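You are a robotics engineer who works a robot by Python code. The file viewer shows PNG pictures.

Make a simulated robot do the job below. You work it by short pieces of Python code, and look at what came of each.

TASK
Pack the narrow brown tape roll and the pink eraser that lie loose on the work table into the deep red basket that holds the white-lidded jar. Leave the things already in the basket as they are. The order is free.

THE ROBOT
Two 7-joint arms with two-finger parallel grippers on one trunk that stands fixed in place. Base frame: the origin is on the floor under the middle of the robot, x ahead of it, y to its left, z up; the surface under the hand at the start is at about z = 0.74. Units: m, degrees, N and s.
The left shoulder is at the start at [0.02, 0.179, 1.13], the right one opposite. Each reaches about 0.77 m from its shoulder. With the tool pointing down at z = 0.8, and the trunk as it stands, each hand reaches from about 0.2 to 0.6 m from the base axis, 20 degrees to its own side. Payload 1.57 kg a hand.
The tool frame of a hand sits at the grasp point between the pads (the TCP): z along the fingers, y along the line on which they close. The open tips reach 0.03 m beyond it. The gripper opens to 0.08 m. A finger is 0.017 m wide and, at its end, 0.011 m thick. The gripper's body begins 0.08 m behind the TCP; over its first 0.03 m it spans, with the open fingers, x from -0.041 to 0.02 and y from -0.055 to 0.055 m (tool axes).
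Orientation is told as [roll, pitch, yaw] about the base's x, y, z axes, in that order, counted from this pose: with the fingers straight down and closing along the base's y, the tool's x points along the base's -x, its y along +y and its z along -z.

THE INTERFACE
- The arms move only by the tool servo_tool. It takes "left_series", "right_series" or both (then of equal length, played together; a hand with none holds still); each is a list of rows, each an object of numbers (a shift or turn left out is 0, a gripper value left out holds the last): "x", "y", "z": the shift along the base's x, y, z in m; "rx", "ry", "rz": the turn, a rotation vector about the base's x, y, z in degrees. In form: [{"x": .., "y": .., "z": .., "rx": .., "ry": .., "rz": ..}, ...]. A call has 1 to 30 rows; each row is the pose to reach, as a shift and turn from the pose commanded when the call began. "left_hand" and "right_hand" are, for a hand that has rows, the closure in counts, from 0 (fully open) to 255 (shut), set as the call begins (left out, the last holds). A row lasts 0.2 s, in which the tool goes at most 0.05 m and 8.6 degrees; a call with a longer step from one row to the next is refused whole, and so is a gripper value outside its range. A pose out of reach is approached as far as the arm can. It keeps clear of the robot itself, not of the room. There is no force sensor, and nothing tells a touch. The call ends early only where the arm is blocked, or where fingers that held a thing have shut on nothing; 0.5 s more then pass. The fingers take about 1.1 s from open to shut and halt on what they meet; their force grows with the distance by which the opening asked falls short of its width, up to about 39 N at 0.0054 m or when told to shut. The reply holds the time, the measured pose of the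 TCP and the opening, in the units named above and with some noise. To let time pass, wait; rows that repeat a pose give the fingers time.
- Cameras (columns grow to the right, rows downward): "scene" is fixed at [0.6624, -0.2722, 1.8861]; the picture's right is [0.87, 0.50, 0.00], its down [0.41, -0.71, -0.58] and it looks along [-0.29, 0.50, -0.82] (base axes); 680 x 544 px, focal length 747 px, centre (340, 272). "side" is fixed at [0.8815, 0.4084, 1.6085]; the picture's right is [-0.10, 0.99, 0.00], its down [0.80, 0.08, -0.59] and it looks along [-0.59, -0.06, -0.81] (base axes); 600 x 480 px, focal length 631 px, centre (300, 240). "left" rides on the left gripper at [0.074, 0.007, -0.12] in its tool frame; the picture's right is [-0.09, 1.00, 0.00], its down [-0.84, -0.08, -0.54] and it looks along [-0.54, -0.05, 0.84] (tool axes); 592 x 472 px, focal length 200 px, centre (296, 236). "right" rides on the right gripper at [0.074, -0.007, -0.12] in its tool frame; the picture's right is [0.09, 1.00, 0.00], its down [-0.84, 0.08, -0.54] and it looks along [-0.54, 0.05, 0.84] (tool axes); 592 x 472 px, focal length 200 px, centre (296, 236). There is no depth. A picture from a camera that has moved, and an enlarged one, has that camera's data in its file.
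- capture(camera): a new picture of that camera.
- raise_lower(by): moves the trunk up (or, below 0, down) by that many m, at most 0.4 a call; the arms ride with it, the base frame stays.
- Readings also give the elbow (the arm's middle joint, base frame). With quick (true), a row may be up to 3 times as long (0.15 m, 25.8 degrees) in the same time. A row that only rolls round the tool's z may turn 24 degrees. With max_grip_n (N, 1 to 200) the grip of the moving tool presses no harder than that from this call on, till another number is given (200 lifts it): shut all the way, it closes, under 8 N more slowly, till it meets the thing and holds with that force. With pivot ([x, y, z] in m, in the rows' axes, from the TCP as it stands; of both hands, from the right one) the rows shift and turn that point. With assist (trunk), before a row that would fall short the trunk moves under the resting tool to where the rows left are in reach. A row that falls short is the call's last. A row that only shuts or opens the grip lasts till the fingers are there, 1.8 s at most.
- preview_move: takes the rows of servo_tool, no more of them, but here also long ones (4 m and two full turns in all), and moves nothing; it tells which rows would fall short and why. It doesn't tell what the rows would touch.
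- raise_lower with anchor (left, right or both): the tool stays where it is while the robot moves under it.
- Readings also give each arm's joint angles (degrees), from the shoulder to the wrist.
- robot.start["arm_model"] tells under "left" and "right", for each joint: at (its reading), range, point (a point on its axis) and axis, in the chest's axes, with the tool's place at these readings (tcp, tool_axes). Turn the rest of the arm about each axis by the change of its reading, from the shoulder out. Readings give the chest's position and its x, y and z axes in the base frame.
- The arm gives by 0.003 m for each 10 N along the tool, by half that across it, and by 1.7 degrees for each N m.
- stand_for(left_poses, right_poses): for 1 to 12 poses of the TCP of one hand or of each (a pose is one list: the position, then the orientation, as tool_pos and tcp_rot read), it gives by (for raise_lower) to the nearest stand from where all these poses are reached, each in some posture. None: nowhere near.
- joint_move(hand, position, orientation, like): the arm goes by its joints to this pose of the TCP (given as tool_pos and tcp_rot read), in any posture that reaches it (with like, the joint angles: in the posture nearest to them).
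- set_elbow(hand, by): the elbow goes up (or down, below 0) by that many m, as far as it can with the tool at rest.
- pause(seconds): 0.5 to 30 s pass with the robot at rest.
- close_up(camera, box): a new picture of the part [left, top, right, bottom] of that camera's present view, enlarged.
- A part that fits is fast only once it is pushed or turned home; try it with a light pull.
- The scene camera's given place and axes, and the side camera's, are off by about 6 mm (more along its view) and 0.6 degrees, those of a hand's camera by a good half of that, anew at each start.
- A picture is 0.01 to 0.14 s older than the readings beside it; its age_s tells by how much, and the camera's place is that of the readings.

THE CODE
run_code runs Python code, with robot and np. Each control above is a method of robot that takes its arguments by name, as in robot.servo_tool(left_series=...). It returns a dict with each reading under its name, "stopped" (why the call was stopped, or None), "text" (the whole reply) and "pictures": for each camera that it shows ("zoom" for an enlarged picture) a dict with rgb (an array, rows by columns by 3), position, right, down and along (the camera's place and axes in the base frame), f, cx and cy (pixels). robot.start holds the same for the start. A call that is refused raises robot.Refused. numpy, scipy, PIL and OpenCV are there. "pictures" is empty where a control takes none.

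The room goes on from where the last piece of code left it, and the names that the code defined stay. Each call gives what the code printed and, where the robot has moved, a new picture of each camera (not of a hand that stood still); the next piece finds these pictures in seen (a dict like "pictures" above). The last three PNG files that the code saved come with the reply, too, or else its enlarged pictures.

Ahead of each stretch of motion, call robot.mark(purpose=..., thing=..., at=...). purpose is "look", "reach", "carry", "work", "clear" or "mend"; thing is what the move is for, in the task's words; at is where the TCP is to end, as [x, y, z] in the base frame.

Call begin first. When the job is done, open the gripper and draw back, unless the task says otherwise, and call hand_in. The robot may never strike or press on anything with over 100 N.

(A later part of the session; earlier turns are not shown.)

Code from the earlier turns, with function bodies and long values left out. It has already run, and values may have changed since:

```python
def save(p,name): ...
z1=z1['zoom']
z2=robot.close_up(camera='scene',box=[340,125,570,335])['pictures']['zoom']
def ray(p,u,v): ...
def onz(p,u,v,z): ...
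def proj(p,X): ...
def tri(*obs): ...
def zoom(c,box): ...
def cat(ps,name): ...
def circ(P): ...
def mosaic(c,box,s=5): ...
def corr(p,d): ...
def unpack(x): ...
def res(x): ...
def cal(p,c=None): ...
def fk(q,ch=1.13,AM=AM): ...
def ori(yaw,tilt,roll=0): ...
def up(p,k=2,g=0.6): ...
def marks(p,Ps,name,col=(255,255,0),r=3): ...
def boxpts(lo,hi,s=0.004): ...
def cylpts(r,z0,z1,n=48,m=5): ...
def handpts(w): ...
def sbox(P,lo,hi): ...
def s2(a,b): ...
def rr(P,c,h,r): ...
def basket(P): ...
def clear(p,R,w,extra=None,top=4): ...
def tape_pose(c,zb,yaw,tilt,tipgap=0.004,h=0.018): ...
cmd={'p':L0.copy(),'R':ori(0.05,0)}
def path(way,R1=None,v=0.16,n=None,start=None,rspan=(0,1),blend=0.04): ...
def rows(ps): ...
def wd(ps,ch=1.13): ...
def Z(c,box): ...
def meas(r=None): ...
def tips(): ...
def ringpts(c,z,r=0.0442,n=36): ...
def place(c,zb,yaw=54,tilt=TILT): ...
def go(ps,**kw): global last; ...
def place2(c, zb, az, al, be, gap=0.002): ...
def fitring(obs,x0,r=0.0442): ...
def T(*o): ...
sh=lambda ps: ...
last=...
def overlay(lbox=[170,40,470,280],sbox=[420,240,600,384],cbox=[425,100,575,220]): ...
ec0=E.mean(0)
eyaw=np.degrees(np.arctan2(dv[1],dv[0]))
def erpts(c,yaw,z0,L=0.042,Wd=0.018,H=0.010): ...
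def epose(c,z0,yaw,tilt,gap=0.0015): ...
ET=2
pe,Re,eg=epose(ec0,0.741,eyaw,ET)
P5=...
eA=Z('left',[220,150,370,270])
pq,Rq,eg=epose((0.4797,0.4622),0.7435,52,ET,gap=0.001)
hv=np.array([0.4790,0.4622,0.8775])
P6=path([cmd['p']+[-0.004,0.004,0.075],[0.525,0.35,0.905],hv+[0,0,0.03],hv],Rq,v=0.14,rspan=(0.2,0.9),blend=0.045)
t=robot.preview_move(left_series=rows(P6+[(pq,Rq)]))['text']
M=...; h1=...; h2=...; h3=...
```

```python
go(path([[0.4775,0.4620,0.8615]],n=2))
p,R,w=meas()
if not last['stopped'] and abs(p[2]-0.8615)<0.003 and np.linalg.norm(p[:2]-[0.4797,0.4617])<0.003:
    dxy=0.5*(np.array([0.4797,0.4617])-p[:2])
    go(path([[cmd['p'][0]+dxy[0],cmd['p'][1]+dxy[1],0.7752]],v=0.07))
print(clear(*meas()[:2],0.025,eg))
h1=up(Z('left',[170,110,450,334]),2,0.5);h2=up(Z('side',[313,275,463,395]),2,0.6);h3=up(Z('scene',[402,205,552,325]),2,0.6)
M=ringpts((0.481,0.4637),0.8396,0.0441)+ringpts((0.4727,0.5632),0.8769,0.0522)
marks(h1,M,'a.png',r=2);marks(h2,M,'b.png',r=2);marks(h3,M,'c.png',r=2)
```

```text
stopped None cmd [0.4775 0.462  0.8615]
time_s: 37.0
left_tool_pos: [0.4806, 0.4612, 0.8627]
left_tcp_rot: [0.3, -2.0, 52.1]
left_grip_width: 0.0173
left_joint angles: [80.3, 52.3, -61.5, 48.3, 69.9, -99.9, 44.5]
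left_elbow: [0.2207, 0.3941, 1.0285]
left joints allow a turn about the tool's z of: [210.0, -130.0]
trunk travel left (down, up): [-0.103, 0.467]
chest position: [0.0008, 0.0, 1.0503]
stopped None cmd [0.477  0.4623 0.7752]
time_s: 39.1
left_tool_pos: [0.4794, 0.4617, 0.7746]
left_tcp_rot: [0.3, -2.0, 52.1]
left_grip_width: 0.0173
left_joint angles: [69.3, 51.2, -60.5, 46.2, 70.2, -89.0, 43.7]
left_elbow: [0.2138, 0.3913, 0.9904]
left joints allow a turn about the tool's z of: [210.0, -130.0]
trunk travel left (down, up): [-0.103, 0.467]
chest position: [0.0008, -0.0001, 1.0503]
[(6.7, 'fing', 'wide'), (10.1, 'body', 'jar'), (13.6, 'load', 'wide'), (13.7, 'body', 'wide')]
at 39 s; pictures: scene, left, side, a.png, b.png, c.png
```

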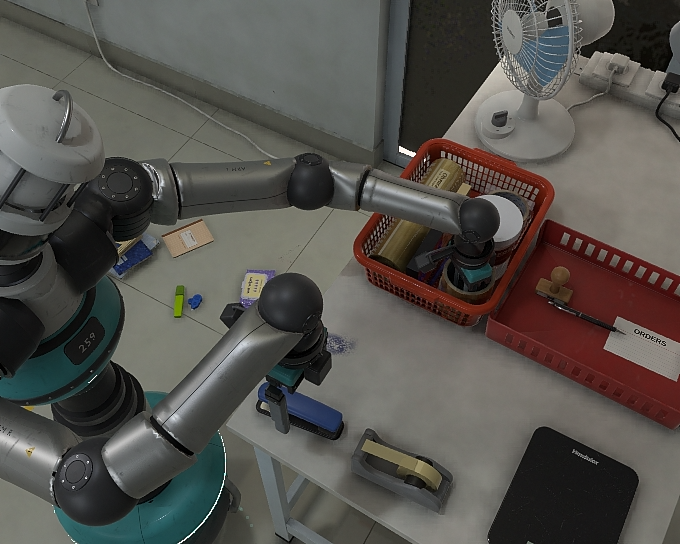

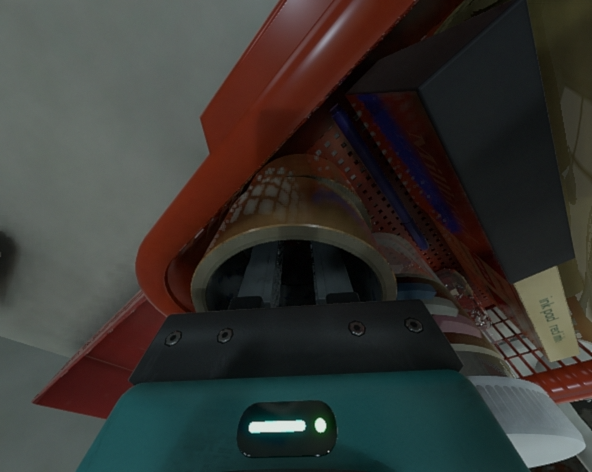

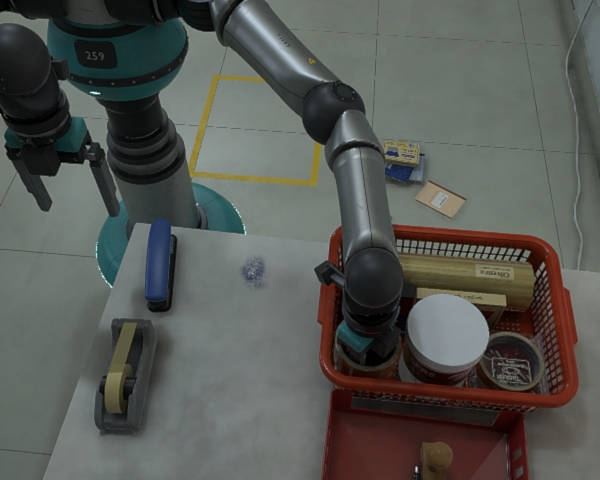

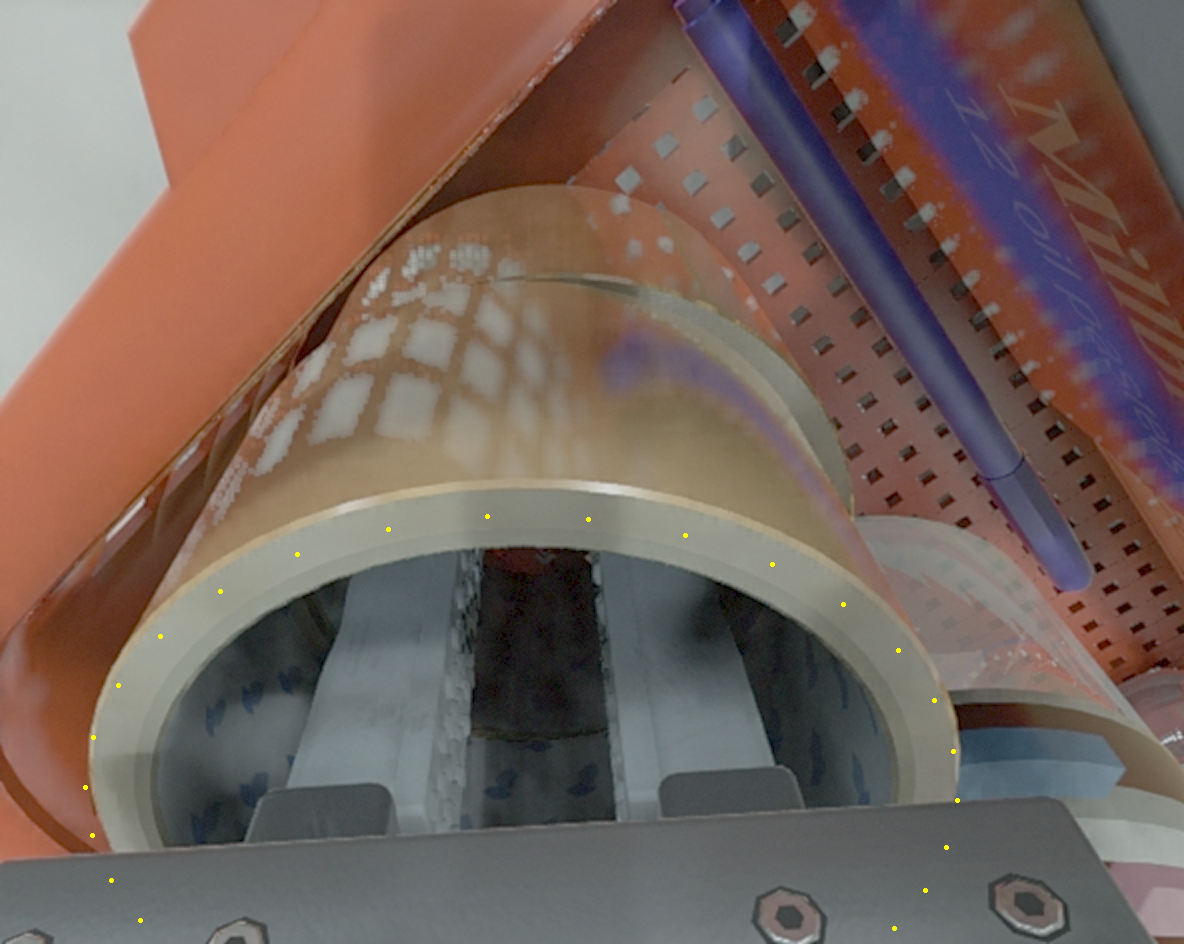

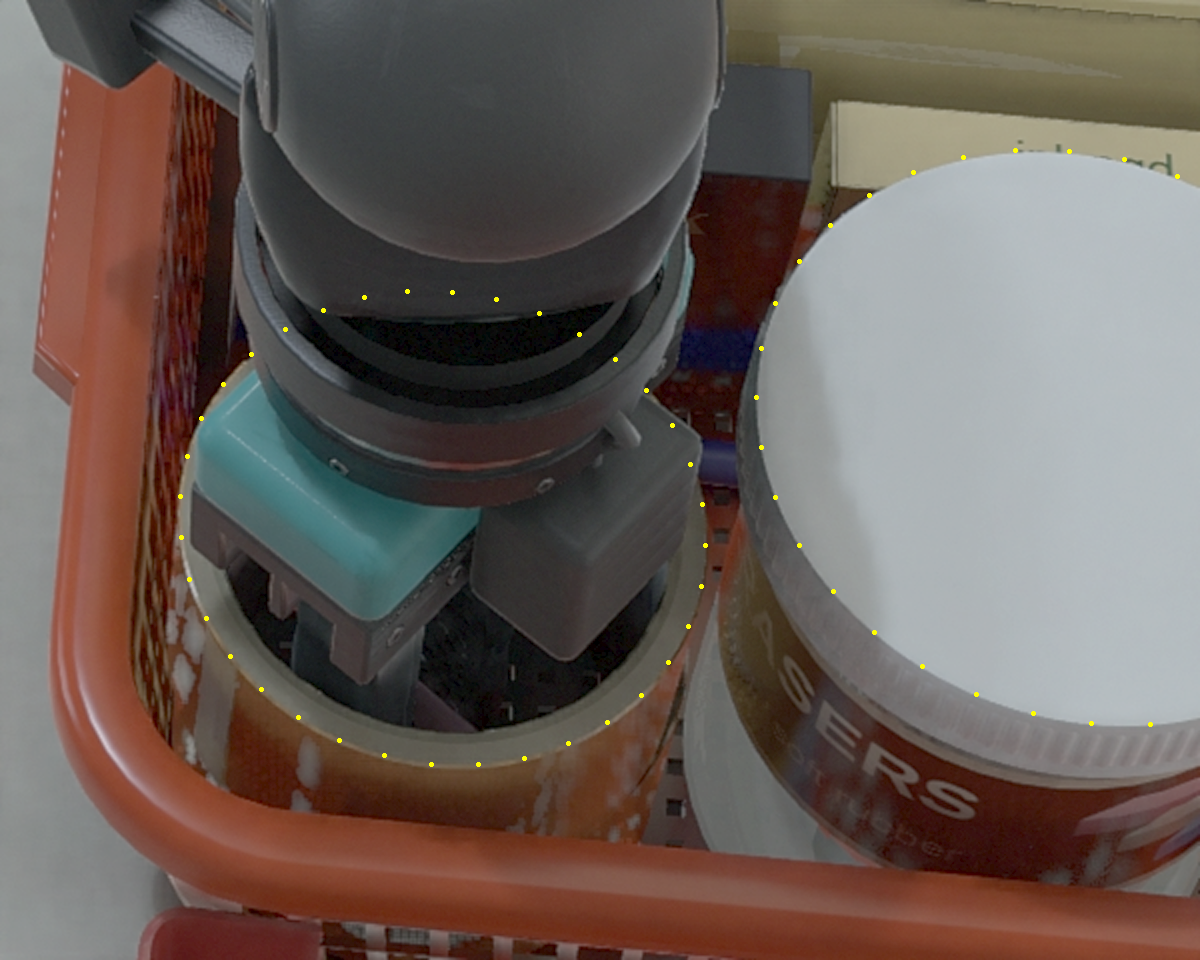

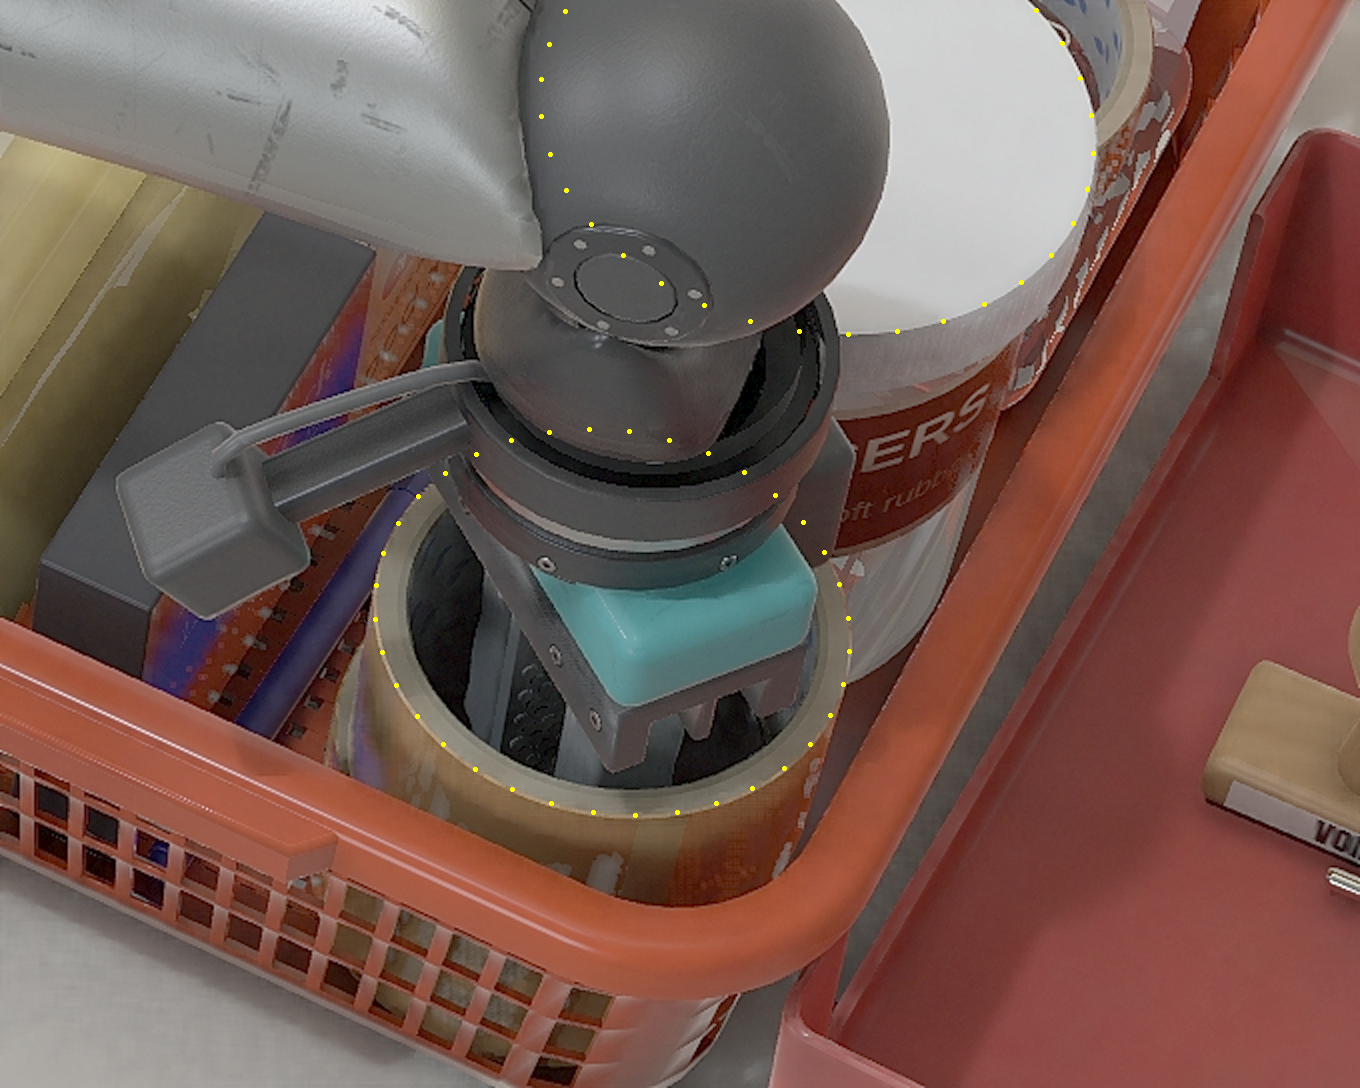

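```python
robot.mark(purpose='clear',thing='pink eraser',at=[0.40,0.40,1.02])
go([(cmd['p'],cmd['R'])],left_hand=178)
if last['left_grip_width']>0.021:
    go(path([[cmd['p'][0]+0.0005,cmd['p'][1],0.925]],v=0.11))
cat([up(Z('left',[220,120,380,248]),1,0.6),up(Z('side',[313,295,433,391]),1,0.6)],'a.png')
```

```text
stopped None cmd [0.477  0.4623 0.7752]
time_s: 39.6
left_tool_pos: [0.4794, 0.4618, 0.7746]
left_tcp_rot: [0.2, -2.0, 52.1]
left_grip_width: 0.0244
left_joint angles: [69.3, 51.2, -60.5, 46.2, 70.2, -89.0, 43.7]
left_elbow: [0.2138, 0.3913, 0.9904]
left joints allow a turn about the tool's z of: [210.0, -130.0]
trunk travel left (down, up): [-0.103, 0.467]
chest position: [0.0008, -0.0001, 1.0503]
stopped None cmd [0.4776 0.4623 0.925 ]
time_s: 41.9
left_tool_pos: [0.481, 0.4621, 0.925]
left_tcp_rot: [0.2, -2.0, 52.1]
left_grip_width: 0.0244
left_joint angles: [89.0, 50.3, -61.9, 44.6, 67.9, -107.0, 42.4]
left_elbow: [0.2232, 0.3881, 1.0608]
left joints allow a turn about the tool's z of: [210.0, -130.0]
trunk travel left (down, up): [-0.103, 0.467]
chest position: [0.0008, -0.0001, 1.0502]
a.png [(472, 592, 3), (480, 600, 3)]
at 42 s; pictures: scene, left, side, a.png
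```

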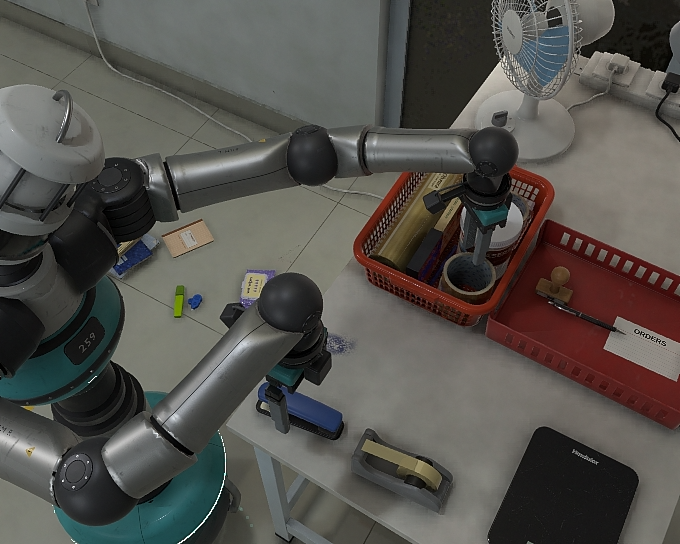

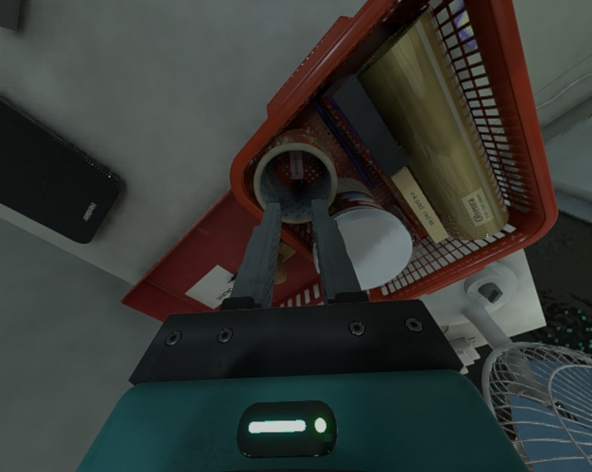

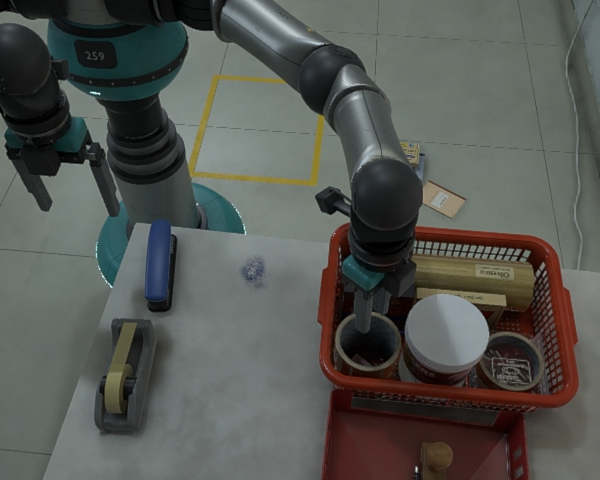

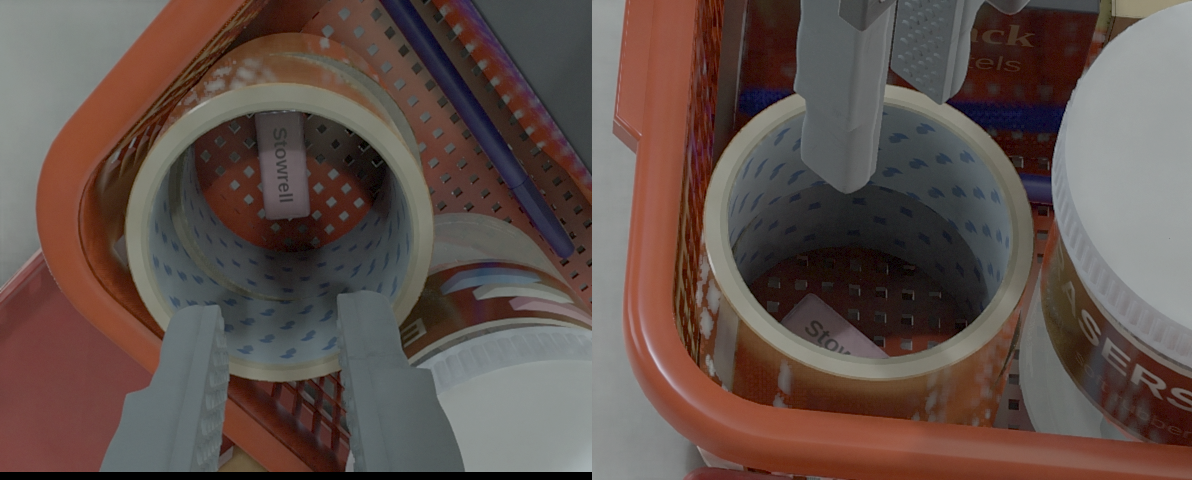

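```python
P7=path([[0.40,0.40,1.02]],ori(40,10),v=0.15)
t=robot.preview_move(left_series=rows(P7))['text'];print(t,min(clear(p,R,0.08)[0] for p,R in P7))
if t.startswith('every'): go(P7,left_hand=0)
f1=Z('side',[310,210,590,420]);f2=Z('scene',[340,125,570,335])
cat([up(z1,1,0.7),up(f1,1,0.7)],'a.png');cat([up(z2,1,0.7),up(f2,1,0.7)],'b.png')
```

```text
every row is in reach (34.3, 'fing', 'jar')
stopped None cmd [0.4  0.4  1.02]
time_s: 43.6
left_tool_pos: [0.4007, 0.3988, 1.0202]
left_tcp_rot: [-0.3, -10.0, 39.9]
left_grip_width: 0.0796
left_joint angles: [106.2, 68.1, -75.7, 88.4, 86.4, -114.2, 58.2]
left_elbow: [0.146, 0.4386, 1.091]
left joints allow a turn about the tool's z of: [230.0, -110.0]
trunk travel left (down, up): [-0.103, 0.467]
chest position: [0.0001, -0.0006, 1.0492]
a.png [(480, 600, 3), (480, 600, 3)]
b.png [(544, 680, 3), (544, 680, 3)]
at 44 s; pictures: scene, left, side, a.png, b.png
```

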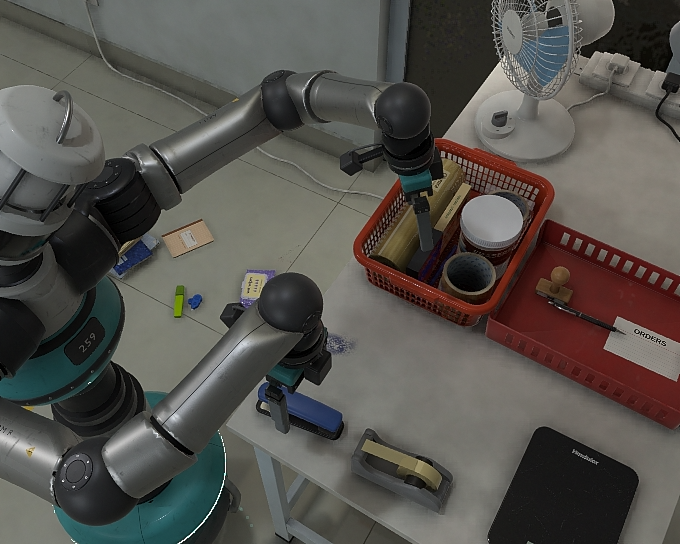

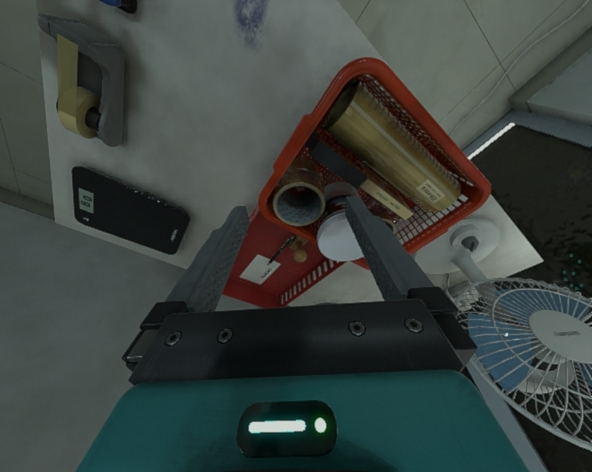

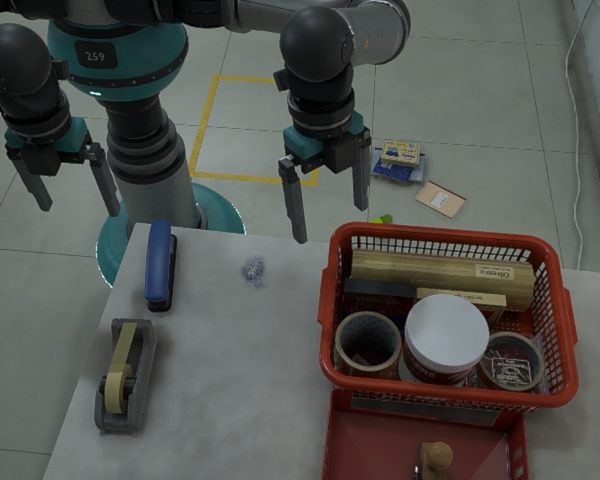

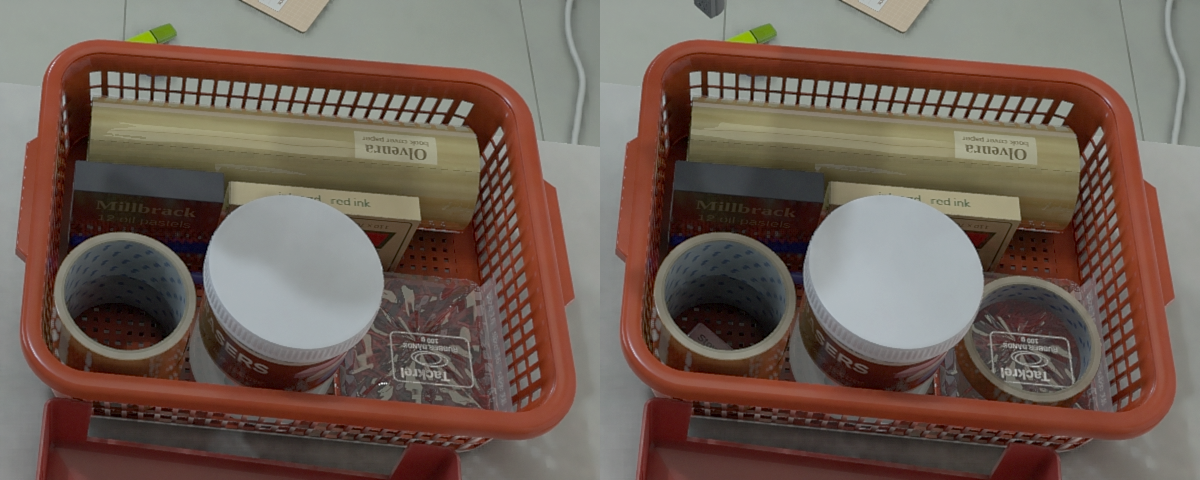

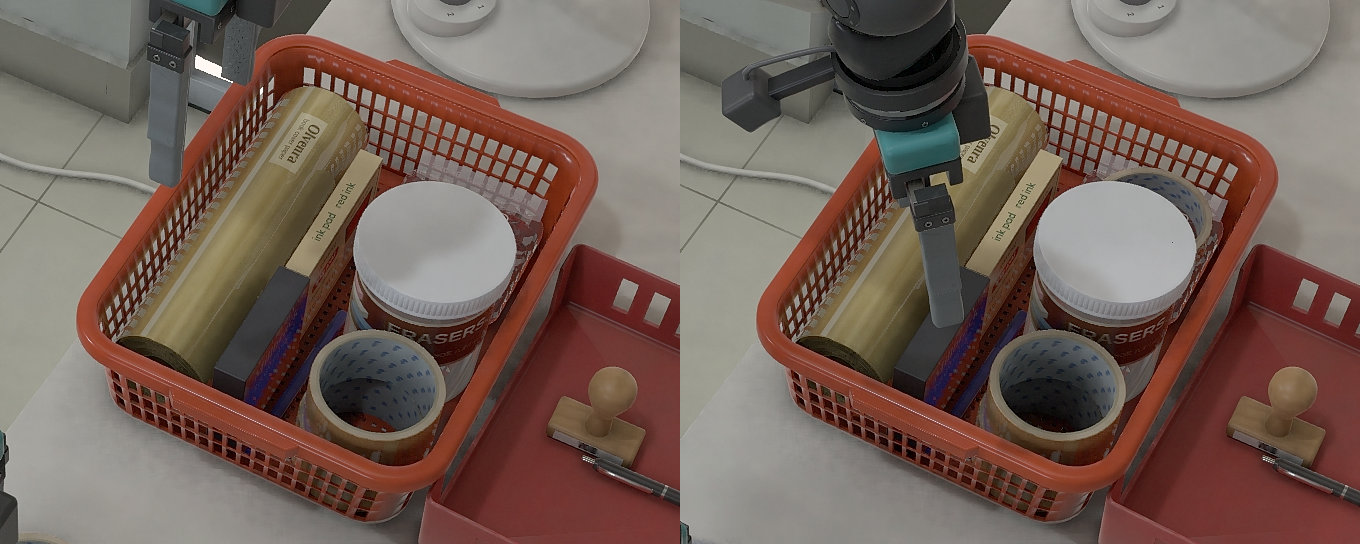

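Request:
hand_in()

```text
Handed in.
```

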